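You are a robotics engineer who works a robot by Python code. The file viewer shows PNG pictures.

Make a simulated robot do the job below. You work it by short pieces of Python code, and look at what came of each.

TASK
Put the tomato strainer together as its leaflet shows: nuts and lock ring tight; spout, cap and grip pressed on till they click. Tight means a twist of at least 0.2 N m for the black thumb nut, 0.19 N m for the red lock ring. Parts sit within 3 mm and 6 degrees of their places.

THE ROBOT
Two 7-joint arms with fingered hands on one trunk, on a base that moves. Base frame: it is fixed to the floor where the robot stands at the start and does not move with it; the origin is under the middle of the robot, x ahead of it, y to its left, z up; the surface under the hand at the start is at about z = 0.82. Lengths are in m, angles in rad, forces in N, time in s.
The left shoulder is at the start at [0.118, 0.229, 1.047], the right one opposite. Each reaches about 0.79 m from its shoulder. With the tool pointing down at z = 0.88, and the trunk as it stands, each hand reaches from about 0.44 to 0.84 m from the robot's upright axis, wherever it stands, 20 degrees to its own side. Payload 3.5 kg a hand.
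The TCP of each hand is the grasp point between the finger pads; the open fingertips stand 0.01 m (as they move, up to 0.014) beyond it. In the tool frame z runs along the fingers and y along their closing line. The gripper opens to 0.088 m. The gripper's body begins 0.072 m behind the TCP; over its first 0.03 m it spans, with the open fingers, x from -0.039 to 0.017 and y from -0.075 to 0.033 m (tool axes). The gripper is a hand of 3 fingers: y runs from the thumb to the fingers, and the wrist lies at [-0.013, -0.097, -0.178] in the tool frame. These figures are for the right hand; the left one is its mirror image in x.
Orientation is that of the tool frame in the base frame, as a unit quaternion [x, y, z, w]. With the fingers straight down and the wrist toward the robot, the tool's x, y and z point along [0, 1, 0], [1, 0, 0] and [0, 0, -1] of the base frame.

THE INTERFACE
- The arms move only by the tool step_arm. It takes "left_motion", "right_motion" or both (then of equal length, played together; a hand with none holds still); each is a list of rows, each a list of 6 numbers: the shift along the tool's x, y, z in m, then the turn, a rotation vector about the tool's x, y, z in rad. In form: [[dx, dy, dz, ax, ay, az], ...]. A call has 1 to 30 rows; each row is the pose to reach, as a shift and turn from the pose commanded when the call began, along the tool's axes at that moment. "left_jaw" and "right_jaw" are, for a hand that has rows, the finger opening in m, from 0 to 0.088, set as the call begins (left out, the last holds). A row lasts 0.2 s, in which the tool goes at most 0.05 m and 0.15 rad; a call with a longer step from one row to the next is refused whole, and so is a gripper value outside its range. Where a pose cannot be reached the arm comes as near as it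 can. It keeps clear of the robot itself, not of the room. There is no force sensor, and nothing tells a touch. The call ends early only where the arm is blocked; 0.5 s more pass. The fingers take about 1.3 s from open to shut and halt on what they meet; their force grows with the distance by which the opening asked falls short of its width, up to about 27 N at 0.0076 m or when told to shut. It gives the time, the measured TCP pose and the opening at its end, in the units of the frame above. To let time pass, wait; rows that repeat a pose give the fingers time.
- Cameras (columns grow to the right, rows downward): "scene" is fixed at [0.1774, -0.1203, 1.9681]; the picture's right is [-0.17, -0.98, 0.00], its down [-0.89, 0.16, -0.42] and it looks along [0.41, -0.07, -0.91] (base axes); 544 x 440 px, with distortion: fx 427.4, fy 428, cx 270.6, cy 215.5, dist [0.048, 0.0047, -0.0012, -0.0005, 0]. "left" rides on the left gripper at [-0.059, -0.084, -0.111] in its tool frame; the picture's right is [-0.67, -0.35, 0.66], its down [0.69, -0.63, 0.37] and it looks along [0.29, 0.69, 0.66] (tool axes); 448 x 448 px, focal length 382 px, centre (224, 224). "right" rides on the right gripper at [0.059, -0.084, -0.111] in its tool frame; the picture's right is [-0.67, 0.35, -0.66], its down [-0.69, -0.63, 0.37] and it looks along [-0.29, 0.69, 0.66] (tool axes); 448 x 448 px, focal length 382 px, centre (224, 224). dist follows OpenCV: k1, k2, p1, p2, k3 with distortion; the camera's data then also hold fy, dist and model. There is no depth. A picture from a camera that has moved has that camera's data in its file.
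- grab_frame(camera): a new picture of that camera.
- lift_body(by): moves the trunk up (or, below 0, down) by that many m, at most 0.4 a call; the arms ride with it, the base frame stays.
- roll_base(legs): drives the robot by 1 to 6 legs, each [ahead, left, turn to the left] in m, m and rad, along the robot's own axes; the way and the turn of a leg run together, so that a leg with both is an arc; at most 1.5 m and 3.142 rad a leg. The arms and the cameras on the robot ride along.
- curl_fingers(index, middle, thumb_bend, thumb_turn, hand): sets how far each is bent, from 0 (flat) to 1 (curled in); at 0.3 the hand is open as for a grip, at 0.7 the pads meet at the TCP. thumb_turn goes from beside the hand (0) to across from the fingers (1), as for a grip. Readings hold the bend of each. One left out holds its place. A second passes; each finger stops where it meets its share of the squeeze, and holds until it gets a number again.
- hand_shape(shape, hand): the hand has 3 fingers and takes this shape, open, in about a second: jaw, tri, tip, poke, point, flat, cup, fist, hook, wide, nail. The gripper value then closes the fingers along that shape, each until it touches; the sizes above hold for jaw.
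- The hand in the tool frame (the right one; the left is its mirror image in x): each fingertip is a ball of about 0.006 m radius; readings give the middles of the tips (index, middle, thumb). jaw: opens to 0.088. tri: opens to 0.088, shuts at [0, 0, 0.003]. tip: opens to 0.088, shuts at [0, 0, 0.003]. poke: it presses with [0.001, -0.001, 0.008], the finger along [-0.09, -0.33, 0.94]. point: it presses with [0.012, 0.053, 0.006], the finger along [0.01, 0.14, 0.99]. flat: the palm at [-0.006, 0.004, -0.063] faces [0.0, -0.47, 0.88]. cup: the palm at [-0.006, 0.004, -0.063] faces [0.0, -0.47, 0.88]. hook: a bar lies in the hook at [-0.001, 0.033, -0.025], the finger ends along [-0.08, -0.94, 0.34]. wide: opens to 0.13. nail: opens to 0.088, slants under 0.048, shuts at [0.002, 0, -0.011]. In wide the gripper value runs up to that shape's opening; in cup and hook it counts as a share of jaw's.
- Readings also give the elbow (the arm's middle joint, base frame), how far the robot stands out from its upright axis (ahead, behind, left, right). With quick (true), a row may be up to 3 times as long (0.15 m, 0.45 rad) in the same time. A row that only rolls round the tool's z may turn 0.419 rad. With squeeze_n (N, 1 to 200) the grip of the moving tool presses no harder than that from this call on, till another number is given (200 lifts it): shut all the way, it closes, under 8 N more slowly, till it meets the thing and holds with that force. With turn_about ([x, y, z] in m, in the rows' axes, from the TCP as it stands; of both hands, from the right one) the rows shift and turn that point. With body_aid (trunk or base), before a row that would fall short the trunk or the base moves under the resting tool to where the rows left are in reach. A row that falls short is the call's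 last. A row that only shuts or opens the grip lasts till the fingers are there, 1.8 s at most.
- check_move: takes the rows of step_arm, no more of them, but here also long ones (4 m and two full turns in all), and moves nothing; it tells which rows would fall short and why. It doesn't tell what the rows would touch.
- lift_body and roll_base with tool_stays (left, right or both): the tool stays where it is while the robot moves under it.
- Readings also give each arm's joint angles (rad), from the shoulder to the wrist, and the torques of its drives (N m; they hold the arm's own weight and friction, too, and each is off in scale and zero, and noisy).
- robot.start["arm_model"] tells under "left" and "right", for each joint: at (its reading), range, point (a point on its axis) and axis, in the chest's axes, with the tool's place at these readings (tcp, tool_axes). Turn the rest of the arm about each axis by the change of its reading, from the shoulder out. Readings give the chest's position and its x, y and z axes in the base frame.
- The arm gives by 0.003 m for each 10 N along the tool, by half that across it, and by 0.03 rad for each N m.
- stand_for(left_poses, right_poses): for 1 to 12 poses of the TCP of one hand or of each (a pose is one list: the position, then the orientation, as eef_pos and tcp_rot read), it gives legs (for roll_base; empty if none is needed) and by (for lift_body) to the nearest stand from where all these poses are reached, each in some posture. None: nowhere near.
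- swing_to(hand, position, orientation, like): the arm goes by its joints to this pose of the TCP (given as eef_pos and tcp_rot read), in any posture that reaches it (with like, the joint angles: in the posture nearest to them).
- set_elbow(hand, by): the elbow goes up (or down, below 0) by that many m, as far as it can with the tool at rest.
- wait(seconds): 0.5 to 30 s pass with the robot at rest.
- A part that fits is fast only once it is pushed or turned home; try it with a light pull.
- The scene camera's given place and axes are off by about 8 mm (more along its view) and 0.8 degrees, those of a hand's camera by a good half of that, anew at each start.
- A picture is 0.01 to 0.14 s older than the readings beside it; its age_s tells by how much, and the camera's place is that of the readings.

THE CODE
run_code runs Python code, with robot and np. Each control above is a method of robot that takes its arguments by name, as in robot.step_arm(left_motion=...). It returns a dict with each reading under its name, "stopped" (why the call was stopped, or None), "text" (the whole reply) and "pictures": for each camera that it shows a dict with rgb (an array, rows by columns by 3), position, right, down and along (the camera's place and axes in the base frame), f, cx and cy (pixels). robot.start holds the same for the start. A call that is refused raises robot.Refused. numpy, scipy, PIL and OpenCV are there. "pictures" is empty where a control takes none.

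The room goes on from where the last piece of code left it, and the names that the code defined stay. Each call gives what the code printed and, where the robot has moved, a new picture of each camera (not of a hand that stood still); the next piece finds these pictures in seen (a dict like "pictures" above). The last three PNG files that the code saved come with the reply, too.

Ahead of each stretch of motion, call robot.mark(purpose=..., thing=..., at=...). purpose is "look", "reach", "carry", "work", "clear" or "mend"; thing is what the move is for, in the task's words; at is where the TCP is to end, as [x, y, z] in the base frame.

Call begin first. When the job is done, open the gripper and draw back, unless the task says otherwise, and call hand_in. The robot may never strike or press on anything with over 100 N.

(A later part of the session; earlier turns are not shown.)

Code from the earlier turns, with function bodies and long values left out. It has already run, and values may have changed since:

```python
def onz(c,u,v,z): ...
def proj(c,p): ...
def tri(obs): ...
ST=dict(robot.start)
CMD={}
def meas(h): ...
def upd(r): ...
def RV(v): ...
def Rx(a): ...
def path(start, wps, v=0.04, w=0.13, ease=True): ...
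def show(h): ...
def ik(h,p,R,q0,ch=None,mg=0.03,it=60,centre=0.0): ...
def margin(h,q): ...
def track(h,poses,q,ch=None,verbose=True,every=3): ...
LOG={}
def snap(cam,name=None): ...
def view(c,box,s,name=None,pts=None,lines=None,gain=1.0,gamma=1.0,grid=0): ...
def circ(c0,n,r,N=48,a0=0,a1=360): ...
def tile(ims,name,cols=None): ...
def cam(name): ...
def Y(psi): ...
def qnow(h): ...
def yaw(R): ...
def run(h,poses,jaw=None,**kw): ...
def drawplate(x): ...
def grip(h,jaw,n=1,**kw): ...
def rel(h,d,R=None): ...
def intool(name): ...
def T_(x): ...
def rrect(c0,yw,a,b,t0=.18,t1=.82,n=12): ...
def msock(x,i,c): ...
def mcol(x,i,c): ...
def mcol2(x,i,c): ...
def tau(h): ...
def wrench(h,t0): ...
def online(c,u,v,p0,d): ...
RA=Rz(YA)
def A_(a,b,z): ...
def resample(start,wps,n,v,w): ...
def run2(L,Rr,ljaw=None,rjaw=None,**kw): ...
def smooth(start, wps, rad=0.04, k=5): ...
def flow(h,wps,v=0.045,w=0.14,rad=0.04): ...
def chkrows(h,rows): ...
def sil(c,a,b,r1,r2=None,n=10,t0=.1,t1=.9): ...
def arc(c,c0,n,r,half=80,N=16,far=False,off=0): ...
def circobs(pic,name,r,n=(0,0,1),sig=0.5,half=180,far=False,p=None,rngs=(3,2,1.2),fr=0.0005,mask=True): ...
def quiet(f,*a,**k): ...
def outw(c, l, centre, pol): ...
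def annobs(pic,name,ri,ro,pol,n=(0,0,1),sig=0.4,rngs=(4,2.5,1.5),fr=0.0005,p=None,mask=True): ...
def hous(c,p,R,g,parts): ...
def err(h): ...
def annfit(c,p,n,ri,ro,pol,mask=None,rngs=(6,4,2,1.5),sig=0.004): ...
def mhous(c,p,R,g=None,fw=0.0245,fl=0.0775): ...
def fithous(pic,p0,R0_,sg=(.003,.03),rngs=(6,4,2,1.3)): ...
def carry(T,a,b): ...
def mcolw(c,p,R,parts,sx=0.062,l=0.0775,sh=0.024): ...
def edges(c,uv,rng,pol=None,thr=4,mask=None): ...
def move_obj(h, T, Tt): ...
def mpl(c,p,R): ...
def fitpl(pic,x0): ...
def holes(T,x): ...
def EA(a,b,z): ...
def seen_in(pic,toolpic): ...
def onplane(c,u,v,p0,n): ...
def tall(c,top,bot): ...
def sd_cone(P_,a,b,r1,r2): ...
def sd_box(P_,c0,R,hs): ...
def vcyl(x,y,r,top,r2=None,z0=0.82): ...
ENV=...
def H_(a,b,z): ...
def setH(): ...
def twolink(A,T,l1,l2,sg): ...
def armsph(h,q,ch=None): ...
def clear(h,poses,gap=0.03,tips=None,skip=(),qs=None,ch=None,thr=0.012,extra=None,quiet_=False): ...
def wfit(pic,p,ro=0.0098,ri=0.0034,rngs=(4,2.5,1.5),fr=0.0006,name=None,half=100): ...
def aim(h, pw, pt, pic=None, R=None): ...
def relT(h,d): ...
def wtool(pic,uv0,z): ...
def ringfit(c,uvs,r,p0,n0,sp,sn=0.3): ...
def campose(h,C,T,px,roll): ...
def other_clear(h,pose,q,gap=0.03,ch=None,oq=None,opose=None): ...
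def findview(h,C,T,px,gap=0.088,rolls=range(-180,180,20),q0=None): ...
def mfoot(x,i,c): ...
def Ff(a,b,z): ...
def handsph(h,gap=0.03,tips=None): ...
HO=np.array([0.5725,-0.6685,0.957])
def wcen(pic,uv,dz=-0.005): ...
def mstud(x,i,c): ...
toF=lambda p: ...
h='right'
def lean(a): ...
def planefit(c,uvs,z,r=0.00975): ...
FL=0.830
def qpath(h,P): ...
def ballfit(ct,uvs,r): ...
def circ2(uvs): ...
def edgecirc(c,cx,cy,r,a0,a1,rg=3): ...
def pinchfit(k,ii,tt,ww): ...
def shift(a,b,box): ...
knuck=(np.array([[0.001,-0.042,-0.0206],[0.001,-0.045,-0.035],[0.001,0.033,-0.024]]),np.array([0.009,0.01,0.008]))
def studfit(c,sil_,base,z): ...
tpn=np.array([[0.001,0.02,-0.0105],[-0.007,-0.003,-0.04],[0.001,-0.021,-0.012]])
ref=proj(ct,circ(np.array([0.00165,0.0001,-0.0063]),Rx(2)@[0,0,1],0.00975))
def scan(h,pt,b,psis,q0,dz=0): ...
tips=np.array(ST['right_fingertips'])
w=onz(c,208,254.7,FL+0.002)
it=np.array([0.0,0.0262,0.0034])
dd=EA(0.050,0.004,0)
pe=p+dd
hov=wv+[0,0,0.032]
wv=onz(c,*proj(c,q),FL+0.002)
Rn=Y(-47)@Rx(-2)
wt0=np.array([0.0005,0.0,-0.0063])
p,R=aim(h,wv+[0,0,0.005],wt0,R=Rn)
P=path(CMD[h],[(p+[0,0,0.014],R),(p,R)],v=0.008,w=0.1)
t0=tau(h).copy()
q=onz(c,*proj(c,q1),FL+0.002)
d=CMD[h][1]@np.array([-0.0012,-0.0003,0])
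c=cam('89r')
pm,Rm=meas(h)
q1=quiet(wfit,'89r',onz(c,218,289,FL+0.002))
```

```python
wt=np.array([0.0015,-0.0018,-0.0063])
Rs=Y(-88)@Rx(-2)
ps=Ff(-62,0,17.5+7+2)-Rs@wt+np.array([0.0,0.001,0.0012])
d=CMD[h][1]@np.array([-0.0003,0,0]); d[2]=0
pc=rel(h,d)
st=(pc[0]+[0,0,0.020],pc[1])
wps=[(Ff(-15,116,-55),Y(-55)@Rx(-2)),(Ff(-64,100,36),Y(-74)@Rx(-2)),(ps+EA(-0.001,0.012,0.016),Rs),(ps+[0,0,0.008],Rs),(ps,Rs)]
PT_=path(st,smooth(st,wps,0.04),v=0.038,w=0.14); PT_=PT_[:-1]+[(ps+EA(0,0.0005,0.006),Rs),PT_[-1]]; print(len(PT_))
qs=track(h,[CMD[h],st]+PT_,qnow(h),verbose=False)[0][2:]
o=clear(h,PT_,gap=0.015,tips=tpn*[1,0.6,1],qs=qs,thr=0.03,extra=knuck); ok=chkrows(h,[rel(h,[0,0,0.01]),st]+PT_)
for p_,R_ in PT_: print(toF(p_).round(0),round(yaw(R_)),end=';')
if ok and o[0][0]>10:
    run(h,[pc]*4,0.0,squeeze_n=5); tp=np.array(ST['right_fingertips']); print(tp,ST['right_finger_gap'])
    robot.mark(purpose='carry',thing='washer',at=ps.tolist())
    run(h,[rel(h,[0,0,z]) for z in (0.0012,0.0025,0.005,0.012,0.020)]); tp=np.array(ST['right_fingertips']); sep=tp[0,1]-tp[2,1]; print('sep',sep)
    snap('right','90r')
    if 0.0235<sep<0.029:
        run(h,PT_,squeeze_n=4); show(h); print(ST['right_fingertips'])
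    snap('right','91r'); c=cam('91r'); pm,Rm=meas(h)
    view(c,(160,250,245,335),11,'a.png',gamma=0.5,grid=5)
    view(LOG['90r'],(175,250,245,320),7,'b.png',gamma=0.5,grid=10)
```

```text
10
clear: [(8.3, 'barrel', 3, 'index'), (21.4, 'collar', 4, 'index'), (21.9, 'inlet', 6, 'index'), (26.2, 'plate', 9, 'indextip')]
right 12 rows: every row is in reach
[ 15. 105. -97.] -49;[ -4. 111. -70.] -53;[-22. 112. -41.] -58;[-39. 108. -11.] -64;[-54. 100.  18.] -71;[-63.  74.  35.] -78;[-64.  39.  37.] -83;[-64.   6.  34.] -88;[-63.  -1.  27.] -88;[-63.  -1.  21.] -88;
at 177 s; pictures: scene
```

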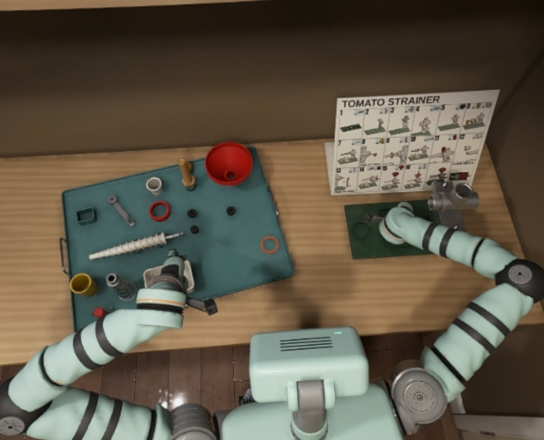

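```python
wps=[(Ff(-18,126,-60),Y(-55)@Rx(-2)),(Ff(-68,112,36),Y(-74)@Rx(-2)),(ps+EA(-0.001,0.012,0.016),Rs),(ps+[0,0,0.008],Rs),(ps,Rs)]
PT_=path(st,smooth(st,wps,0.04),v=0.039,w=0.14); PT_=PT_[:-1]+[(ps+EA(0,0.0005,0.006),Rs),PT_[-1]]; print(len(PT_))
qs=track(h,[CMD[h],st]+PT_,qnow(h),verbose=False)[0][2:]
o=clear(h,PT_,gap=0.015,tips=tpn*[1,0.6,1],qs=qs,thr=0.03,extra=knuck); ok=chkrows(h,[rel(h,[0,0,0.01]),st]+PT_)
for p_,R_ in PT_: print(toF(p_).round(0),round(yaw(R_)),end=';')
if ok and o[0][0]>10:
    run(h,[pc]*4,0.0,squeeze_n=5); tp=np.array(ST['right_fingertips']); print(tp,ST['right_finger_gap'])
    robot.mark(purpose='carry',thing='washer',at=ps.tolist())
    run(h,[rel(h,[0,0,z]) for z in (0.0012,0.0025,0.005,0.012,0.020)]); tp=np.array(ST['right_fingertips']); sep=tp[0,1]-tp[2,1]; print('sep',sep)
    snap('right','90r')
    if 0.0235<sep<0.029:
        run(h,PT_,squeeze_n=4); show(h); print(ST['right_fingertips'])
    snap('right','91r'); c=cam('91r'); pm,Rm=meas(h)
    view(c,(160,250,245,335),11,'a.png',gamma=0.5,grid=5)
    view(LOG['90r'],(175,250,245,320),7,'b.png',gamma=0.5,grid=10)
```

```text
10
clear: [(18.5, 'barrel', 3, 'index'), (22.2, 'inlet', 9, 'palm'), (26.2, 'plate', 9, 'indextip'), (28.5, 'collar', 5, 'index')]
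right 12 rows: every row is in reach
[ 13. 108. -98.] -49;[ -8. 119. -71.] -53;[-27. 122. -41.] -59;[-44. 119.  -9.] -65;[-60. 109.  21.] -72;[-66.  78.  36.] -79;[-65.  42.  37.] -84;[-64.   6.  34.] -88;[-63.  -1.  27.] -88;[-63.  -1.  21.] -88;[[ 0.0022  0.0133 -0.0107]
 [-0.0069 -0.0024 -0.0424]
 [ 0.0018 -0.0151 -0.0119]] 0.016
sep 0.027200000000000002
right t 182.2 pos [ 0.5101 -0.6636  0.977 ] err [ 0.6601 -0.7799 -1.4667] rot err [-0.1796  0.1494  0.1743] gap 0.012 
   q [2.642, 1.777, -2.182, 1.939, -2.716, 2.384, -2.039] tau [5.26, -6.71, 4.5, -1.23, -0.42, -0.28, 0.08]
[[0.0027, 0.0117, -0.0106], [-0.0072, -0.0021, -0.0466], [0.0023, -0.0148, -0.0112]]
at 182 s; pictures: scene, right, a.png, b.png
```

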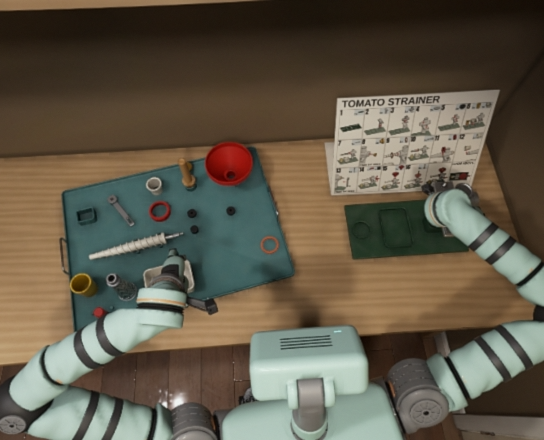

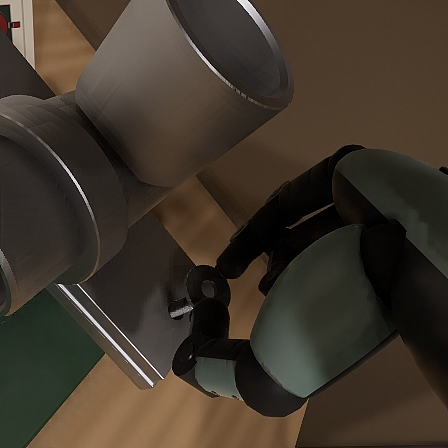

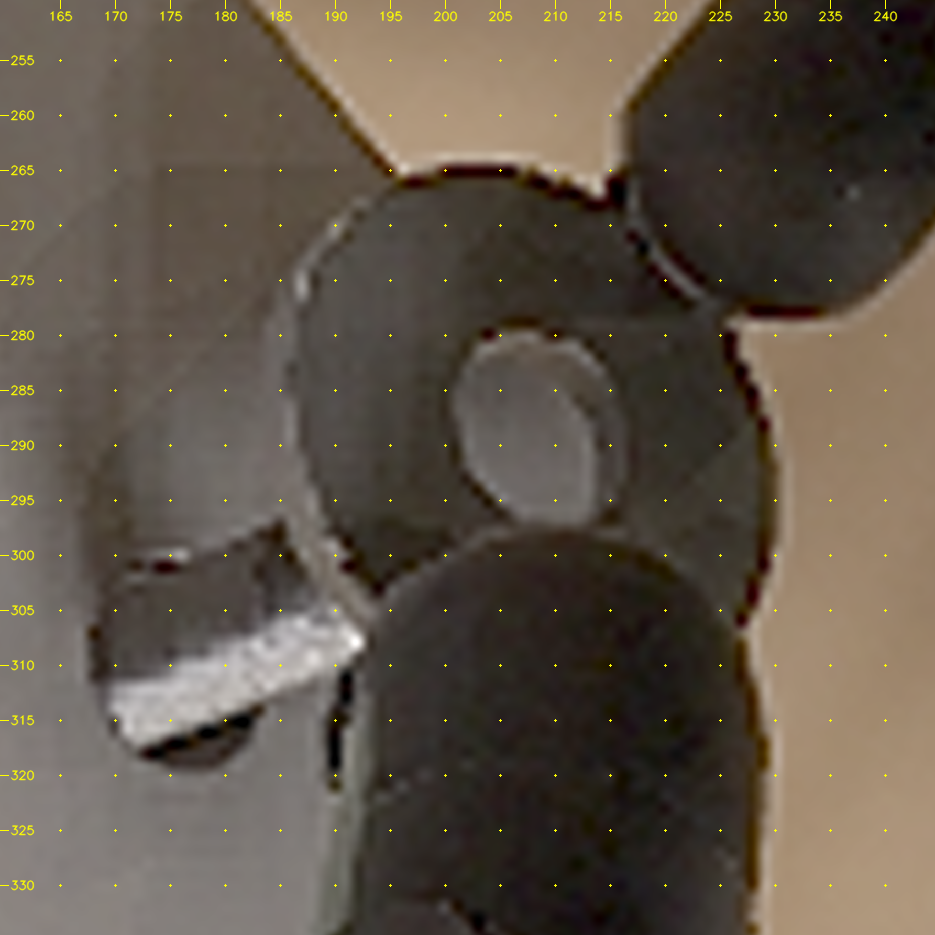

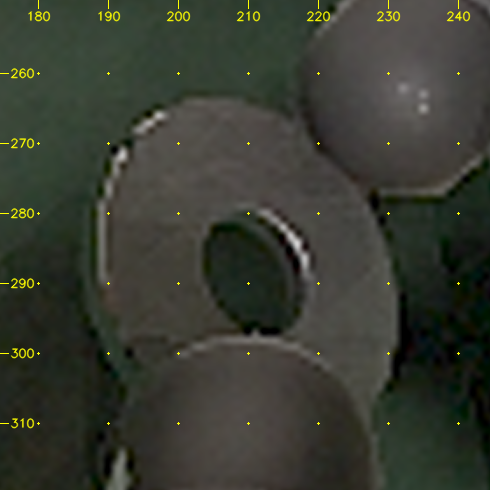

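```python
ct=intool('91r')
uo=[(186.7,283),(187.3,290),(189.3,297),(193,303),(187.5,275.5),(191.5,269.3),(196.5,265.8),(203,264.6),(209,265.5),(214,267.8),(226.3,279.5),(228.7,285),(229.8,293),(229.2,301),(227.3,306)]
ui=[(200.7,286),(202.2,281.6),(206.5,279.3),(211,279.8),(214.7,283.3),(216.7,289),(216.2,294.5),(201.7,291.5),(205,296)]
cc,nn=ringfit(ct,uo+ui,[0.00975]*len(uo)+[0.0036]*len(ui),np.array([0.003,-0.0015,-0.006]),np.array((0.1,0,-1)),0.002,0.3)
uvw=proj(ct,cc); print('uv',uvw,'n world(e)',RA.T@Rm@nn)
pinchfit('91r',(231.5,263),(210,316),tuple(uvw))
for dz in (-0.5,0,0.5,1.5): S=studfit(c,[(172,302),(178,300),(184.5,297),(190,310.7),(183,313.7),(175,317)],[(168.3,308),(169,313),(171.5,317)],HO[2]+dz*1e-3)
for z in (-0.007,-0.0063,-0.0055):
    pw_=onplane(ct,*uvw,np.array([0,0,z]),np.array([0,0,1.])); print((pw_*1e3).round(2),toF(pm+Rm@pw_).round(2))
view(c,(40,230,220,410),5,'a.png',gamma=0.55,grid=10);
```

```text
centre [ 0.0036 -0.0018 -0.0055] n [ 0.1382  0.0063 -0.9904] res [-1.1 -0.9  0.3  0.2  0.6  0.3  0.3 -0.4 -0.8 -1.5  0.6  0.5 -1.  -0.2  0.4  0.2  0.4  0.4  1.9  1.1 -0.3  0.5  0.6  1.3  0.3 -0.1  0.3  0.1 -0. ]
uv [208.9362 288.4617] n world(e) [0.1348 0.0516 0.9895]
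91r [230.8 263.4  15.1] [209.6 317.2  20. ] idx [  2.5  10.6 -10.5] th [  1.7 -15.4 -11.8] mid [  2.1  -2.4 -11.2] w [ 4.  -2.4 -6.3]
stud [-61.99   0.13  -0.5 ] [ 0.23 -0.01  0.06 -0.12 -0.03  0.04 -0.26 -0.07  0.39]
stud [-61.82   0.48   0.  ] [ 0.22 -0.02  0.05 -0.13 -0.04  0.02 -0.26 -0.07  0.39]
stud [-61.66   0.83   0.5 ] [ 0.21 -0.03  0.03 -0.14 -0.05  0.01 -0.26 -0.06  0.39]
stud [-61.33   1.52   1.5 ] [ 0.18 -0.05  0.01 -0.16 -0.07 -0.01 -0.25 -0.06  0.38]
[ 4.4  -2.94 -7.  ] [-58.66   1.89  26.87]
[ 4.04 -2.4  -6.3 ] [-58.93   1.29  26.19]
[ 3.64 -1.79 -5.5 ] [-59.24   0.59  25.42]
at 182 s; pictures: a.png
```

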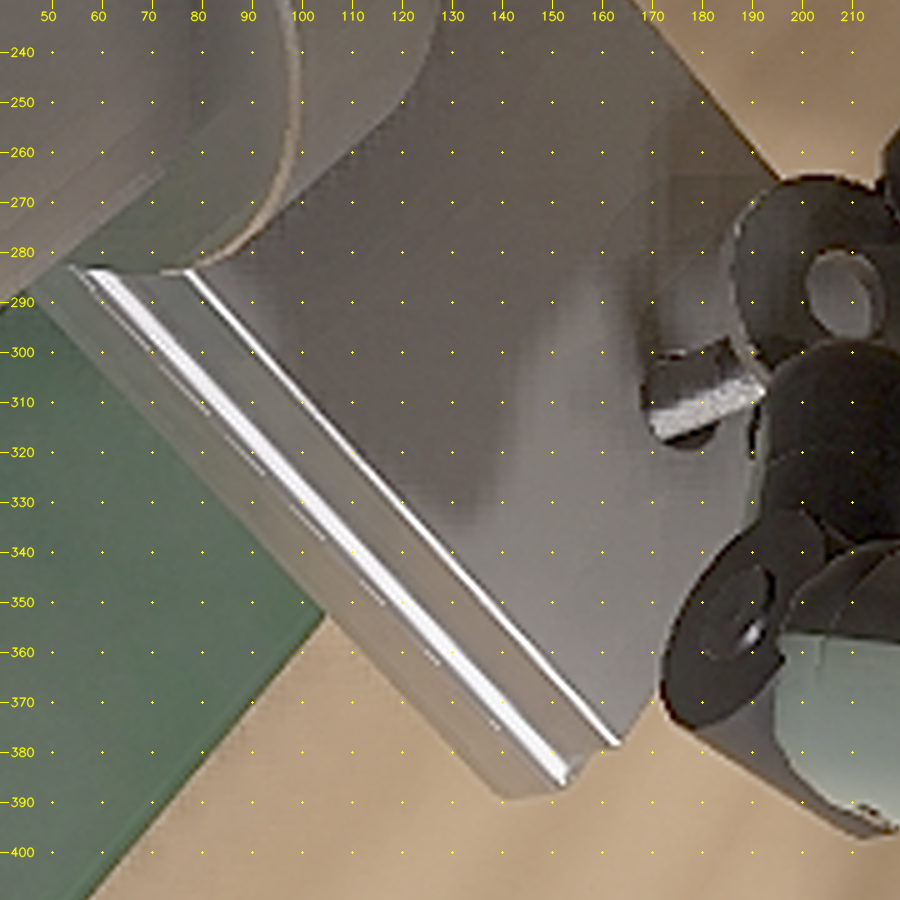

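```python
wt=np.array([0.0038,-0.0021,-0.0059]); pc,Rc=CMD[h]; wc=pc+Rc@wt
R2=RV(-RA[:,1]*np.radians(6))@Rc; w2_=wc+EA(-0.0028,-0.00055,-0.0058)
P=[(wc+EA(-0.002,-0.0004,-0.002)-RV(-RA[:,1]*np.radians(4))@Rc@wt,RV(-RA[:,1]*np.radians(4))@Rc),(w2_-R2@wt,R2)]
run(h,P,squeeze_n=3); show(h)
snap('right','92r'); c=cam('92r'); pm,Rm=meas(h); print(ST['right_fingertips'])
view(c,(160,250,245,335),11,'a.png',gamma=0.45,grid=5);
```

```text
right t 183.2 pos [ 0.5076 -0.6638  0.9722] err [ 0.3796 -0.6696 -0.14  ] rot err [-0.1127  0.2488 -0.071 ] gap 0.012 
   q [2.632, 1.847, -2.155, 2.028, -2.754, 2.335, -1.932] tau [5.6, -5.98, 4.69, -1.06, -0.52, -0.2, 0.02]
[[0.0027, 0.0117, -0.0106], [-0.0082, -0.0021, -0.0451], [0.0023, -0.0148, -0.0112]]
at 183 s; pictures: scene, right, a.png
```

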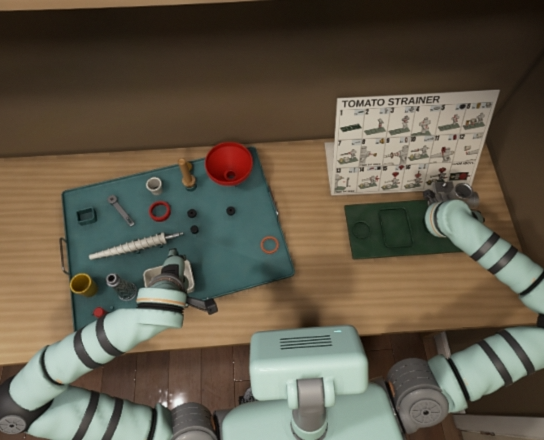

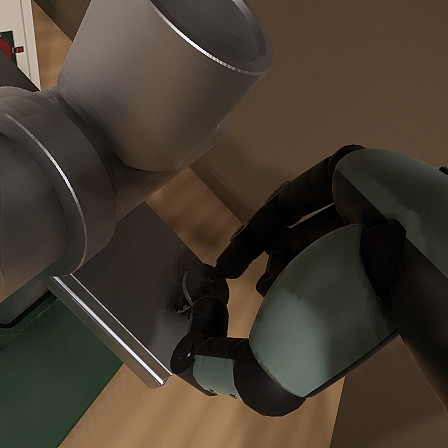

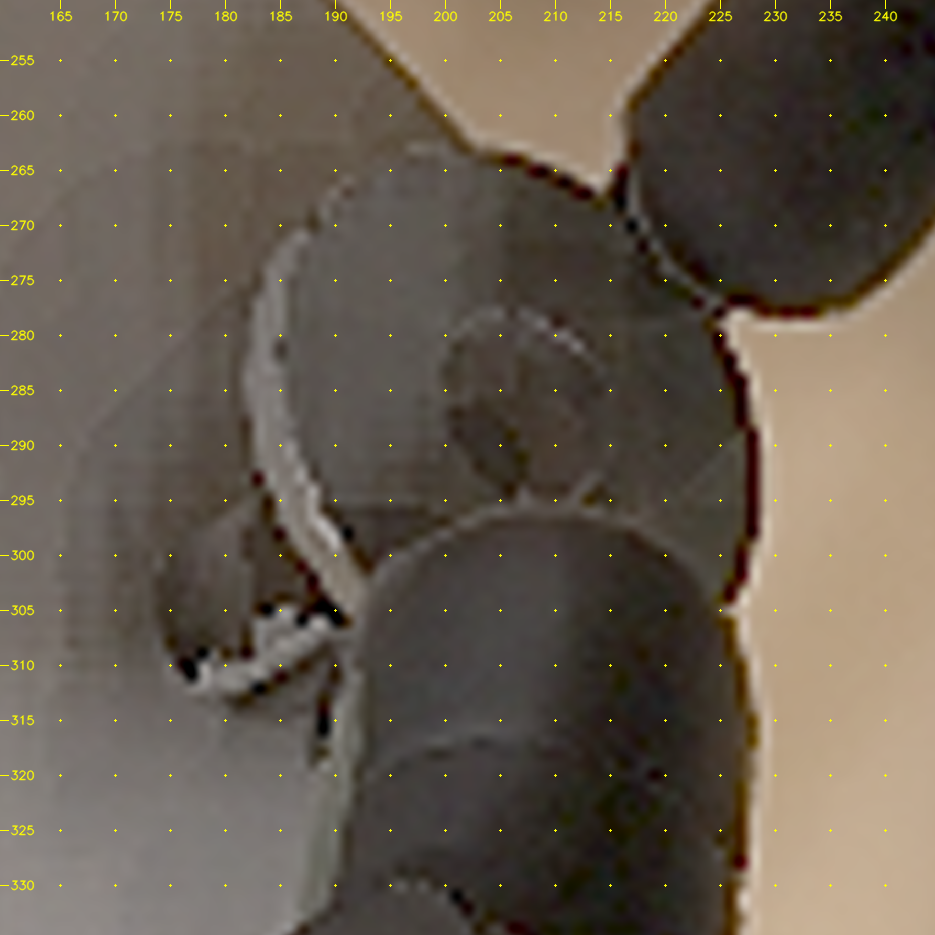

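```python
ct=intool('92r')
uo=[(185.3,283),(186,290),(188.3,297),(192,302.5),(186.3,274),(190,267.7),(196,263.6),(202,263.2),(208,264.7),(213.5,267.6),(225,279.5),(227.2,285),(228.3,293),(227.5,301),(226,305)]
ui=[(199.5,285),(201,280),(205,277.7),(209.5,278.5),(213.3,282),(215,288),(200.7,290.5),(204,294.7)]
cc,nn=ringfit(ct,uo+ui,[0.00975]*len(uo)+[0.0036]*len(ui),np.array([0.004,-0.002,-0.006]),np.array((0.1,0,-1)),0.002,0.3)
uvw=proj(ct,cc); print('uv',uvw,'n world(e)',RA.T@Rm@nn)
pinchfit('92r',(231.5,263),(208.5,315),tuple(uvw))
for dz in (-0.5,0,0.5,1.5):
    S=studfit(c,[(178,297.5),(182.5,295),(188,308.7),(183,311.5)],[(173.8,303),(174.7,308),(177.5,312)],HO[2]+dz*1e-3); print('   top',toF(onz(c,203,291.6,HO[2]+0.0175+dz*1e-3)).round(2))
for z in (-0.007,-0.0063,-0.0055):
    pw_=onplane(ct,*uvw,np.array([0,0,z]),np.array([0,0,1.])); print((pw_*1e3).round(2),toF(pm+Rm@pw_).round(2))
for k,a,b,e in [('91r',(78,284),(163,378),(180,247)),('92r',(55,274),(168,382),(191,250))]:
    c_=cam(k); print(k,[toF(onz(c_,*uv,HO[2])).round(2) for uv in (a,b,e)])
view(c,(40,190,220,410),4,'a.png',gamma=0.55,grid=10);
```

```text
centre [ 0.0049 -0.0025 -0.0064] n [ 0.1232  0.0331 -0.9918] res [-1.3 -0.2  1.2  1.1 -0.2  0.3  1.  -0.3 -1.5 -2.2  0.3  0.1 -0.8  0.1  0.8 -0.7  0.2  1.2  2.3  1.9 -0.9 -0.2  0.4  0.4 -0.3 -0.2  0.1 -0.1]
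uv [207.4222 287.219 ] n world(e) [0.0214 0.0216 0.9995]
92r [231.  263.5  15. ] [208.3 315.8  20.3] idx [  2.4  10.6 -10.5] th [  2.4 -15.3 -11.8] mid [  2.4  -2.4 -11.2] w [ 4.8 -2.5 -6.3]
stud [-62.2   -0.75  -0.5 ] [ 0.09 -0.04 -0.07 -0.11 -0.13 -0.1   0.24]
   top [-62.16  -0.05  17.  ]
stud [-62.09  -0.4    0.  ] [ 0.08 -0.05 -0.08 -0.12 -0.13 -0.1   0.24]
   top [-62.02   0.36  17.5 ]
stud [-61.97  -0.06   0.5 ] [ 0.07 -0.06 -0.09 -0.13 -0.14 -0.1   0.24]
   top [-61.88   0.78  18.  ]
stud [-61.74   0.64   1.5 ] [ 0.05 -0.08 -0.11 -0.15 -0.14 -0.09  0.24]
   top [-61.61   1.61  19.  ]
[ 5.19 -2.99 -7.  ] [-61.06   1.57  22.52]
[ 4.84 -2.46 -6.3 ] [-61.26   0.96  21.81]
[ 4.44 -1.85 -5.5 ] [-61.48   0.27  21.01]
91r [array([-27.06,  24.  ,   0.  ]), array([-74.82,  24.71,   0.  ]), array([-45.81, -25.01,   0.  ])]
92r [array([-19.74,  27.16,   0.  ]), array([-75.57,  27.11,   0.  ]), array([-50.79, -26.39,   0.  ])]
at 183 s; pictures: a.png
```

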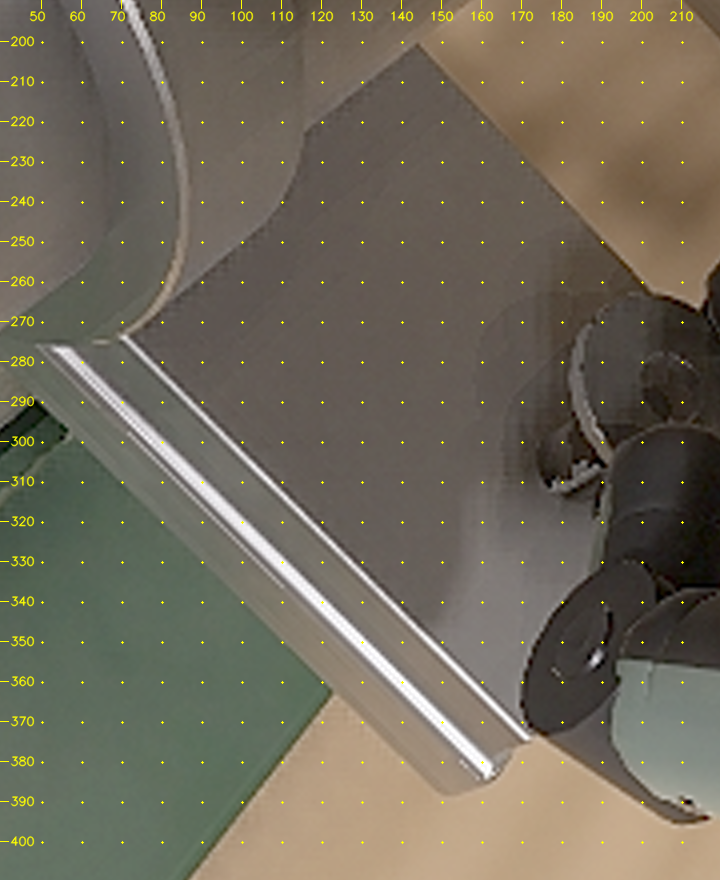

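```python
d=EA(-0.0011,-0.0002,0)
run(h,[rel(h,d+[0,0,-0.001]),rel(h,d+[0,0,-0.004]),rel(h,d+[0,0,-0.0075])]); show(h)
snap('right','93r'); c=cam('93r'); pm,Rm=meas(h); print(ST['right_fingertips'])
view(c,(160,250,245,335),11,'a.png',gamma=0.45,grid=5);
```

```text
right t 184.2 pos [ 0.5056 -0.6635  0.9637] err [-0.5051 -0.2906 -1.14  ] rot err [-0.1127  0.2488 -0.071 ] gap 0.0113 
   q [2.613, 1.854, -2.159, 2.044, -2.749, 2.313, -1.902] tau [5.0, -5.61, 4.4, -0.7, -0.53, -0.07, 0.0]
[[0.0027, 0.0117, -0.0106], [-0.0082, -0.0021, -0.0451], [0.0021, -0.014, -0.0121]]
at 184 s; pictures: scene, right, a.png
```

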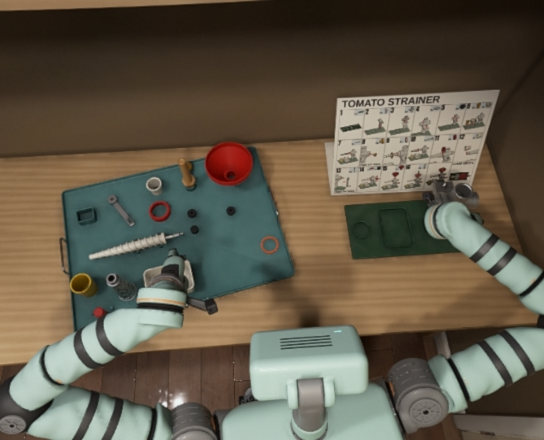

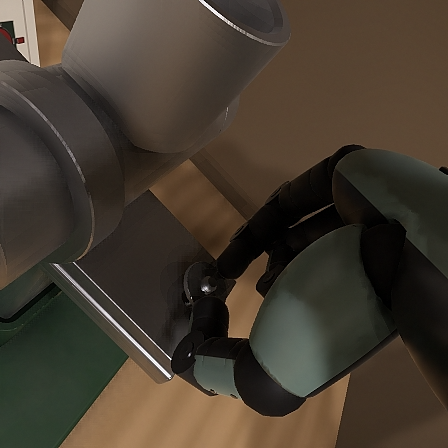

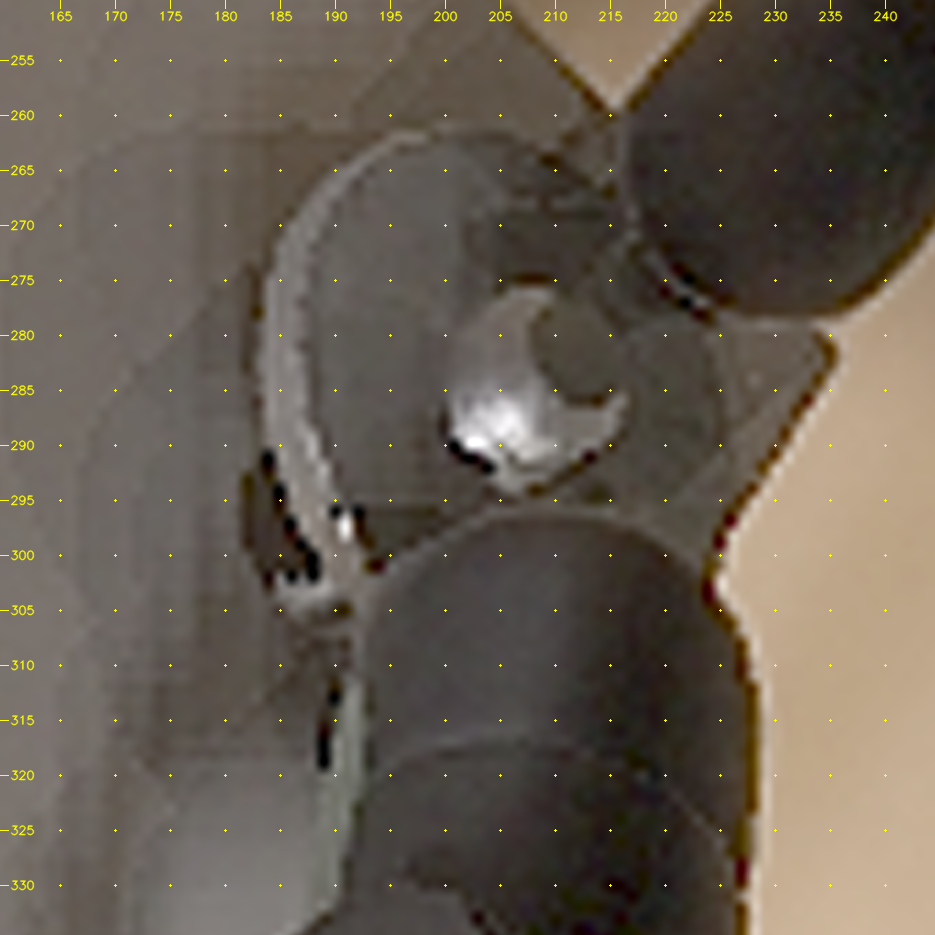

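```python
run(h,[rel(h,EA(-0.0003,0,-0.004)),rel(h,EA(-0.0003,0,-0.008))])
robot.mark(purpose='clear',thing='washer',at=(CMD[h][0]+[0,0,0.04]).tolist())
run(h,[CMD[h],CMD[h],rel(h,[0,0,0.006]),rel(h,EA(0,0.002,0.022)),rel(h,EA(-0.002,0.008,0.038),Y(-86))],0.028); show(h)
snap('right','94r'); c=cam('94r'); snap('left','94l'); snap('scene','94s')
view(c,(90,250,240,400),6,'a.png',gamma=0.55,grid=10)
view(LOG['94l'],(250,90,390,240),6,'b.png',gamma=0.55,grid=10);
```

```text
right t 187.2 pos [ 0.5041 -0.6555  0.9926] err [-0.5898 -0.4934 -2.24  ] rot err [ 0.      0.     -0.3307] gap 0.0285 
   q [2.667, 1.801, -2.129, 1.948, -2.733, 2.456, -2.136] tau [5.83, -5.98, 4.2, -0.88, -0.55, -0.17, 0.03]
at 187 s; pictures: scene, right, a.png, b.png
```

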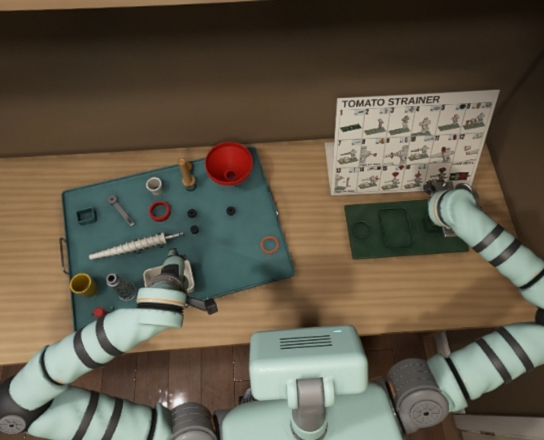

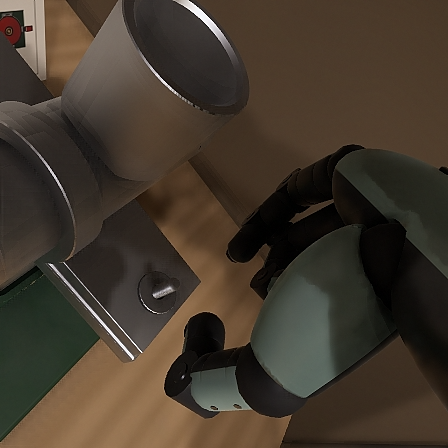

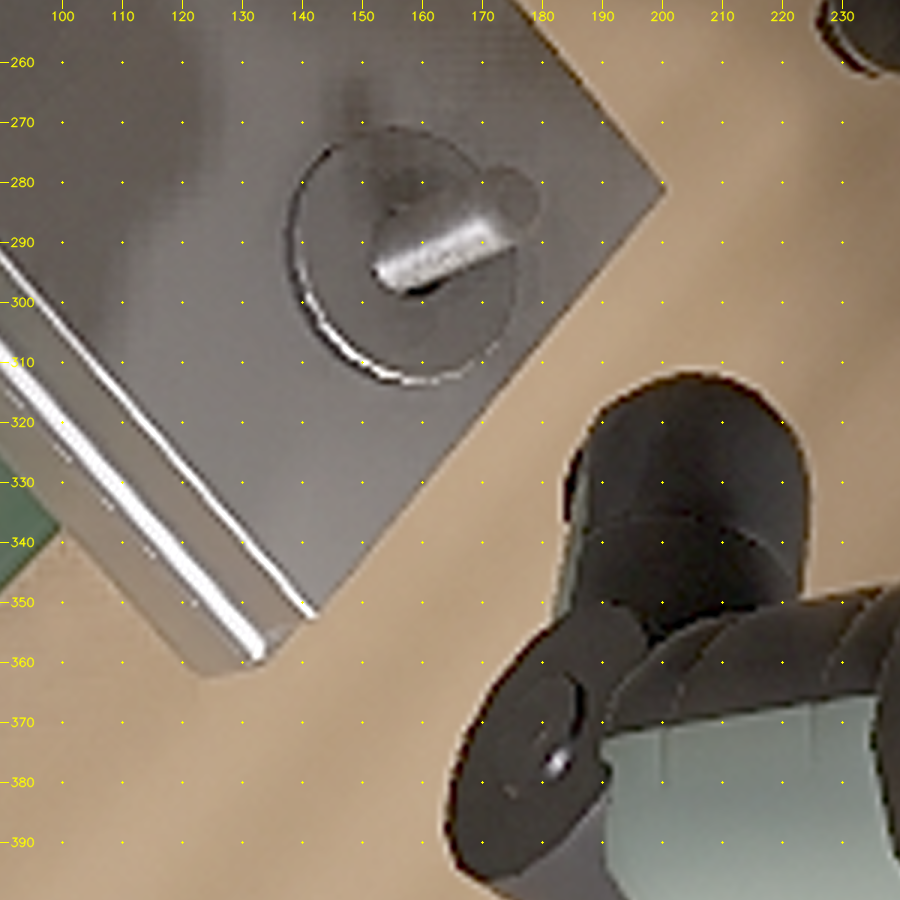

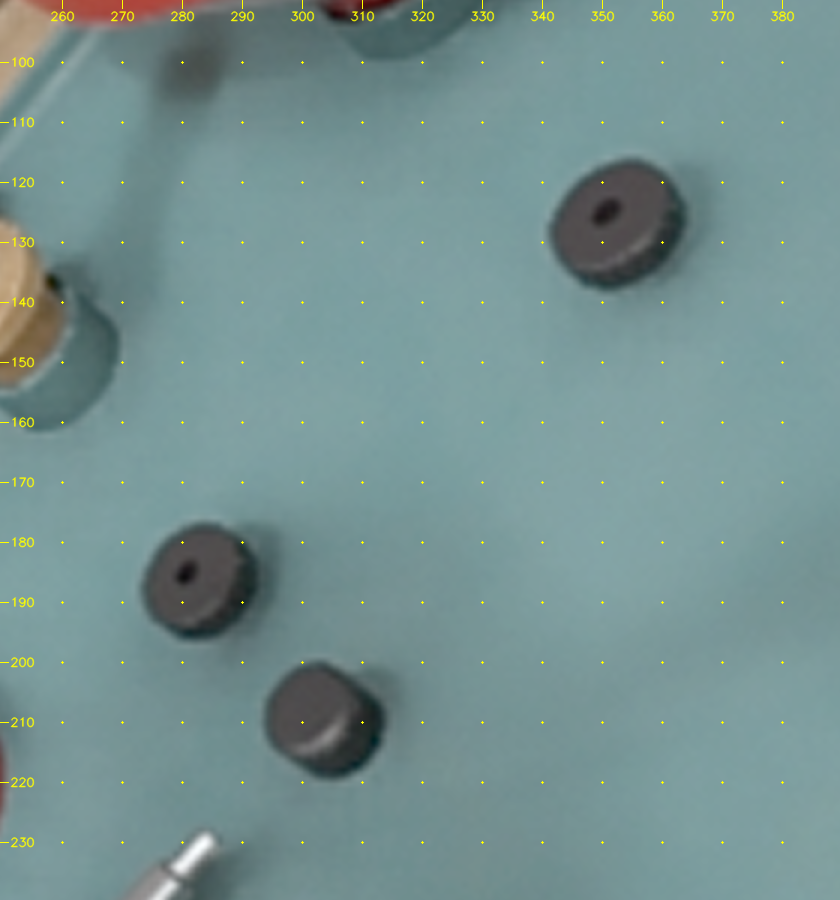

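```python
print([k for k in LOG])
view(LOG['58r'],(95,40,185,140),9,'a.png',gamma=0.7)
cl=cam('94l'); cs=cam('94s')
NA=onz(cl,350.7,125,0.8415); NB=onz(cl,280.7,185.3,0.8415); print(NA,NB)
NA=np.array([0.7236,-0.0996,0.8415]); NB=np.array([0.7363,0.0136,0.8415])
for nm,N_ in (('nutA',NA),('nutB',NB)):
  for psi in (-100,-80,-60,-40,-20):
    R=Y(psi); p=N_+[0,0,-0.005]-R@np.array([-0.002,0,0.003]); q_,e=ik(h,p,R,np.array([2.3,0.6,-1.7,1.3,-2.3,1.9,-1.9]),centre=0.05,it=80)
    print(nm,psi,q_.round(1),round(e,4),other_clear(h,(p,R),q_),end=' '); clear(h,[(p,R)],gap=0.045,qs=[q_],thr=0.02,skip=('tray','table',nm))
```

```text
['0l', '0r', '0s', '1r', '1l', '1s', 'v0', '2s', 'v1', '3s', 'v2', '4s', '5r', '6r', '6l', '6s', '7r', '8r', '9r', '9l', '10r', '10l', '10s', '11r', '12r', '13r', '14r', '15r', '15l', '15s', '16r', '16s', '16l', '17r', '18r', '19r', '20r', '20s', '21r', '22r', '23r', '24r', '25r', '26r', '27s', '27l', '27r', '28r', '29r', '30r', '31r', '32r', '33r', '34r', '35r', '36r', '37r', '38r', '39r', '40r', '41r', '42r', '43r', '44r', '45r', '46r', '47r', '48r', '49r', '50r', '50s', '51r', '51s', '52r', '52s', '53r', '54r', '55r', '56r', '57r', '58r', '59r', '60r', '61r', '62r', '63r', '64r', '64s', '65r', '66r', '66s', '67r', '68r', '69r', '70r', '71r', '72r', '73r', '75r', '76r', '77r', '78r', '79s', '80r', '81r', '82r', '83r', '84r', '85r', '85s', '86r', '87r', '88r', '89r', '90r', '91r', '92r', '93r', '94r', '94l', '94s']
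[ 0.7242 -0.0983  0.8415] [0.7367 0.0155 0.8415]
nutA -100 [ 2.3 -0.1 -2.4  0.5 -1.3  1.9 -1.3] 0.101 (np.float64(0.084), 'fore', 'indextip') clear: [(9.6, 'pusher', 0, 'cam')]
nutA -80 [ 2.3 -0.1 -2.4  0.5 -1.3  1.8 -1.5] 0.079 (np.float64(0.074), 'fore', 'indextip') clear: all > 20 mm ((np.float64(24.0), 'hoprim', 0, 'palm'))
nutA -60 [ 2.3 -0.1 -2.3  0.5 -1.5  1.7 -1.7] 0.0526 (np.float64(0.075), 'fore', 'indextip') clear: [(17.2, 'hoprim', 0, 'index'), (17.7, 'hopper', 0, 'index')]
nutA -40 [ 2.2 -0.  -2.2  0.5 -1.7  1.6 -1.9] 0.0207 (np.float64(0.093), 'fore', 'indextip') clear: [(12.8, 'hoprim', 0, 'index'), (13.3, 'hopper', 0, 'index')]
nutA -20 [ 2.1  0.1 -1.7  0.7 -2.2  1.5 -2.1] 0.0 (np.float64(0.114), 'fore', 'indextip') clear: [(12.6, 'hoprim', 0, 'middle'), (13.4, 'hopper', 0, 'index')]
nutB -100 [ 2.3 -0.2 -2.3  0.5 -1.3  1.8 -1.1] 0.1609 (np.float64(0.034), 'fore', 'indextip') clear: all > 20 mm ((np.float64(26.0), 'ring', 0, 'thumbtip'))
nutB -80 [ 2.3 -0.2 -2.3  0.5 -1.4  1.7 -1.3] 0.1387 (np.float64(0.032), 'fore', 'indextip') clear: all > 20 mm ((np.float64(28.6), 'ring', 0, 'thumbtip'))
nutB -60 [ 2.3 -0.2 -2.2  0.5 -1.5  1.6 -1.6] 0.1134 (np.float64(0.034), 'fore', 'indextip') clear: all > 20 mm ((np.float64(30.7), 'cap', 0, 'thumbtip'))
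nutB -40 [ 2.3 -0.1 -2.1  0.5 -1.7  1.4 -1.7] 0.0869 (np.float64(0.045), 'fore', 'indextip') clear: all > 20 mm ((np.float64(20.3), 'cap', 0, 'thumbtip'))
nutB -20 [ 2.2 -0.1 -2.   0.5 -1.8  1.4 -2.1] 0.063 (np.float64(0.057), 'fore', 'indextip') clear: [(10.6, 'cap', 0, 'thumbtip')]
at 187 s; pictures: a.png
```

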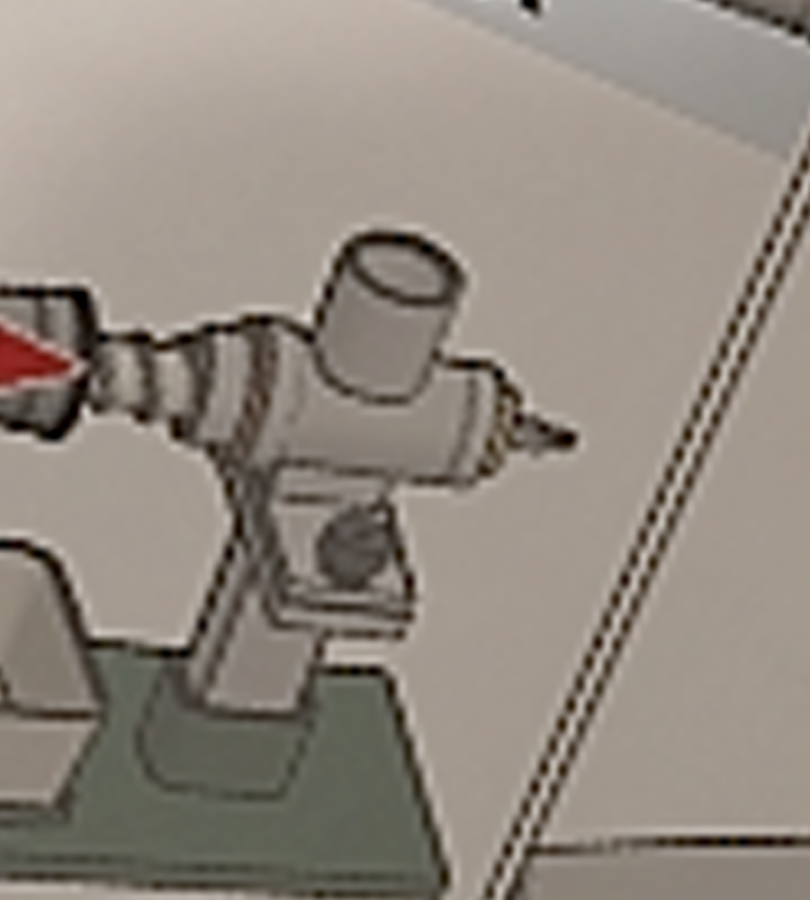

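```python
for psi in (-20,-10,0,10,20):
    R=Y(psi); p=NA+[0,0,-0.005]-R@np.array([-0.002,0,0.003])
    P=flow(h,[(CMD[h][0]+[0,0.06,0.05],Y(-80)),(np.array([0.66,-0.16,1.0]),Y(psi-10)),(p+[0,0,0.07],R),(p,R)],v=0.047,rad=0.05)
    qs,es=track(h,P,qnow(h),verbose=False); print(psi,len(P),qs[-1].round(2),es.max().round(4),margin(h,qs[-1]).min().round(2),min(other_clear(h,P[i],qs[i])[0] for i in range(len(P))),end=' '); clear(h,P,gap=0.042,qs=qs,thr=0.02,skip=('tray','table','nutA')); chkrows(h,P)
```

```text
-20 17 [ 2.13  0.08 -1.85  0.65 -2.04  1.43 -2.1 ] 0.0001 0.48 0.09 clear: [(5.1, 'hoprim', 15, 'middle'), (5.9, 'hopper', 15, 'middle')]
right 17 rows: every row is in reach
-10 17 [ 2.14  0.18 -1.82  0.81 -2.04  1.31 -2.13] 0.0001 0.58 0.099 clear: [(1.9, 'hoprim', 15, 'middle'), (3.0, 'hopper', 15, 'middle')]
right 17 rows: every row is in reach
0 17 [ 2.12  0.25 -1.8   0.91 -2.03  1.19 -2.21] 0.0001 0.66 0.095 clear: [(0.6, 'hoprim', 15, 'middle'), (1.8, 'hopper', 15, 'middle')]
right 17 rows: every row is in reach
10 17 [ 2.11  0.31 -1.77  0.97 -1.99  1.08 -2.34] 0.0001 0.67 0.098 clear: [(1.2, 'hoprim', 15, 'middle'), (2.2, 'hopper', 15, 'middle')]
right 17 rows: every row is in reach
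20 18 [ 2.08  0.36 -1.74  1.   -1.92  0.98 -2.51] 0.0001 0.49 0.107 clear: [(3.6, 'hoprim', 16, 'middle'), (4.4, 'hopper', 16, 'middle')]
right 18 rows: every row is in reach
at 187 s; pictures: scene
```

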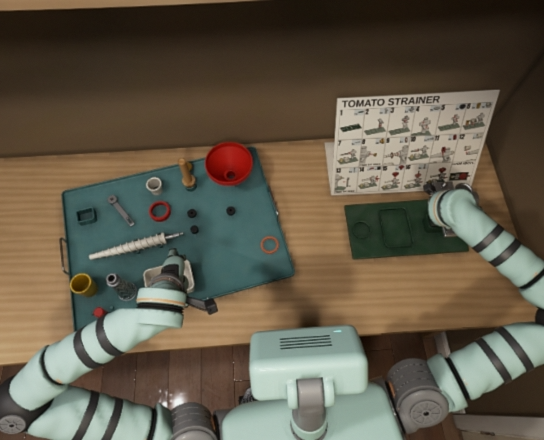

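```python
Rg=Y(-15); nt=np.array([-0.002,0,0.003]); pg=NA+[0,0,-0.005]-Rg@nt
P=flow(h,[(CMD[h][0]+[0,0.06,0.05],Y(-80)),(np.array([0.65,-0.17,1.0]),Y(-25)),(pg+[-0.028,0.004,0.10],Rg),(pg+[-0.012,0.003,0.028],Rg)],v=0.047,rad=0.05)
qs=qpath(h,P); o=clear(h,P,gap=0.042,qs=qs,thr=0.02,skip=('tray','table','nutA')); clear(h,[meas(h)],gap=0.088)
clear(h,path(P[-1],[(pg+[0,0,0.012],Rg),(pg,Rg)],v=0.005),gap=0.042,thr=0.02,skip=('tray','table','nutA'))
robot.mark(purpose='reach',thing='thumb nut',at=pg.tolist())
if o[0][0]>8:
    upd(robot.hand_shape(shape='jaw',hand='right')); run(h,P,0.042,squeeze_n=200)
show(h); snap('right','95r'); c=cam('95r'); pm,Rm=meas(h); print(ST['right_fingertips'])
view(c,(130,220,270,360),7,'a.png',gamma=0.5,grid=10,lines=[proj(c,circ(NA,[0,0,1],0.0125))]);
```

```text
clear: [(11.5, 'hoprim', 15, 'middle'), (12.4, 'hopper', 15, 'middle')]
clear: all > 12 mm ((np.float64(27.7), 'barrel', 0, 'indextip'))
clear: [(7.3, 'hoprim', 4, 'middle'), (7.9, 'hopper', 4, 'middle')]
right t 192.8 pos [ 0.712  -0.0962  0.8677] err [-0.1176 -1.5319  0.2   ] rot err [-0.0698  0.0909 -0.3661] gap 0.0414 
   q [2.094, 0.204, -1.573, 0.845, -2.354, 1.576, -2.173] tau [11.9, 7.1, 3.23, -1.12, -0.4, -0.27, 0.06]
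[[0.0052, 0.0272, 0.0045], [-0.0093, 0.0272, 0.003], [-0.0006, -0.026, 0.0024]]
at 193 s; pictures: scene, right, a.png
```

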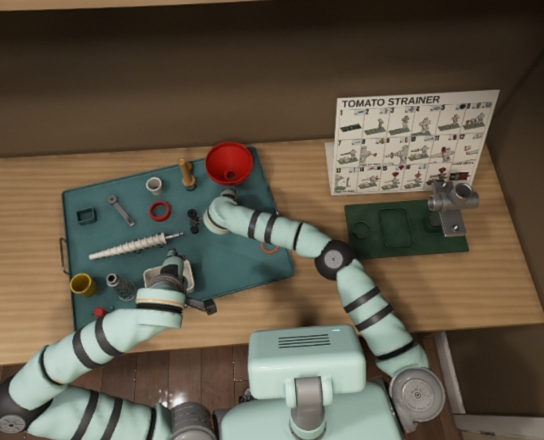

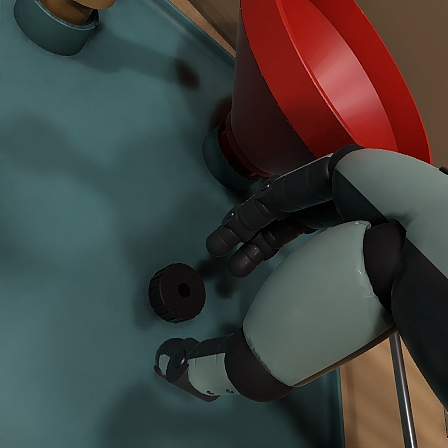

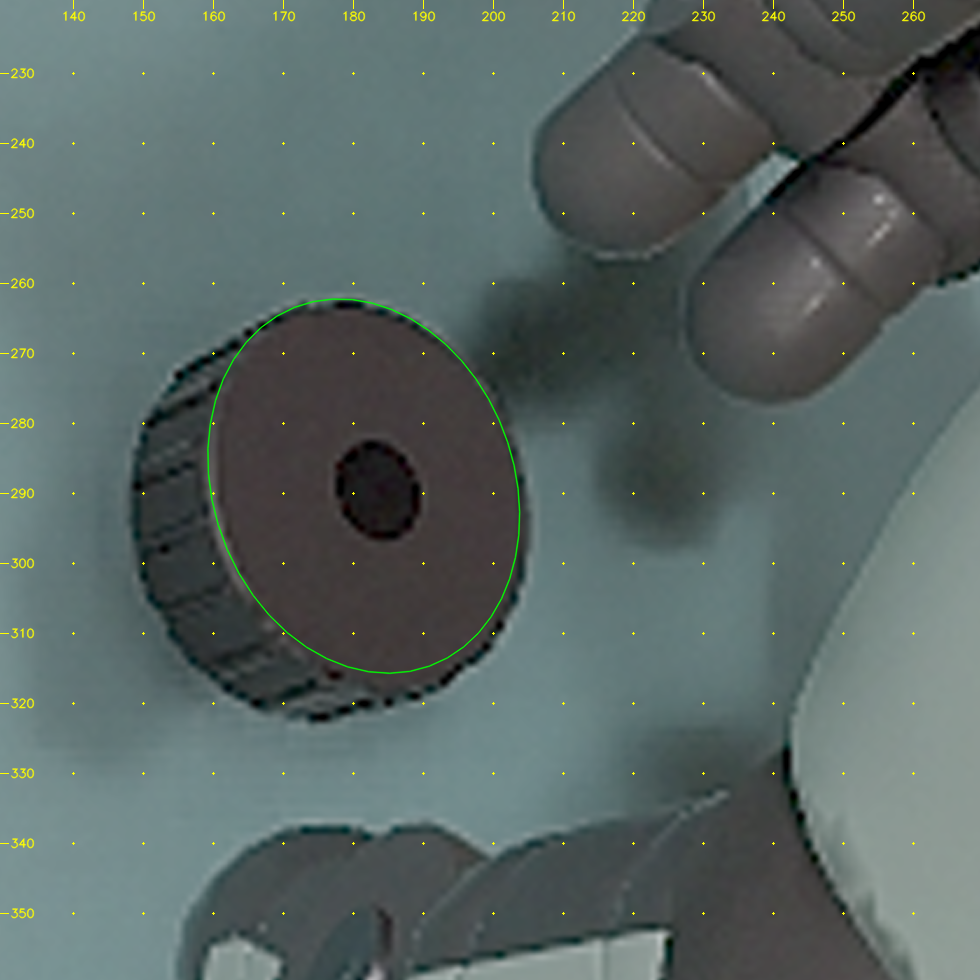

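```python
p,r=tri([(cam('94l'),350.7,125),(c,183.5,289.7)]); print(p,r)
for z in (0.8395,0.8415,0.8435):
    n0=onz(c,183.5,289.7,z); print(z,n0,[round(np.linalg.norm(onz(c,u,v,z)-n0)*1e3,1) for u,v in [(180,262),(195,268.5),(203,283),(205.3,296),(160.5,287),(177.3,288),(189.7,291)]])
NAv=onz(c,183.5,289.7,0.8415)
L=[proj(c,circ(NAv,[0,0,1],0.0125)),proj(c,circ(NAv-[0,0,0.001],[0,0,1],0.0131)),(proj(c,circ(NAv-[0,0,0.008],[0,0,1],0.0131)),1),(proj(c,circ(NAv-[0,0,0.016],[0,0,1],0.007)),2)]
view(c,(135,250,215,330),11,'a.png',gamma=0.5,grid=10,lines=L)
print(ENV['hoprim'],ENV['hopper'])
view(c,(180,0,448,220),3.5,'b.png',gamma=0.7,lines=[proj(c,circ(np.array([0.8375,-0.12,0.918]),[0,0,1],0.065))]);
```

```text
[ 0.7209 -0.0979  0.8453] [0.00020929521508685853, 0.00020929521508702018]
0.8395 [ 0.7243 -0.1015  0.8395] [np.float64(13.5), np.float64(13.7), np.float64(12.9), np.float64(13.0), np.float64(12.6), np.float64(3.5), np.float64(3.6)]
0.8415 [ 0.7232 -0.1003  0.8415] [np.float64(13.3), np.float64(13.5), np.float64(12.7), np.float64(12.8), np.float64(12.4), np.float64(3.5), np.float64(3.5)]
0.8435 [ 0.7221 -0.0992  0.8435] [np.float64(13.1), np.float64(13.3), np.float64(12.5), np.float64(12.7), np.float64(12.2), np.float64(3.4), np.float64(3.5)]
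('c', (0.8375, -0.12, 0.9), (0.8375, -0.12, 0.918), 0.065, 0.065) ('c', (0.8375, -0.12, 0.85), (0.8375, -0.12, 0.903), 0.02, 0.065)
at 193 s; pictures: a.png, b.png
```

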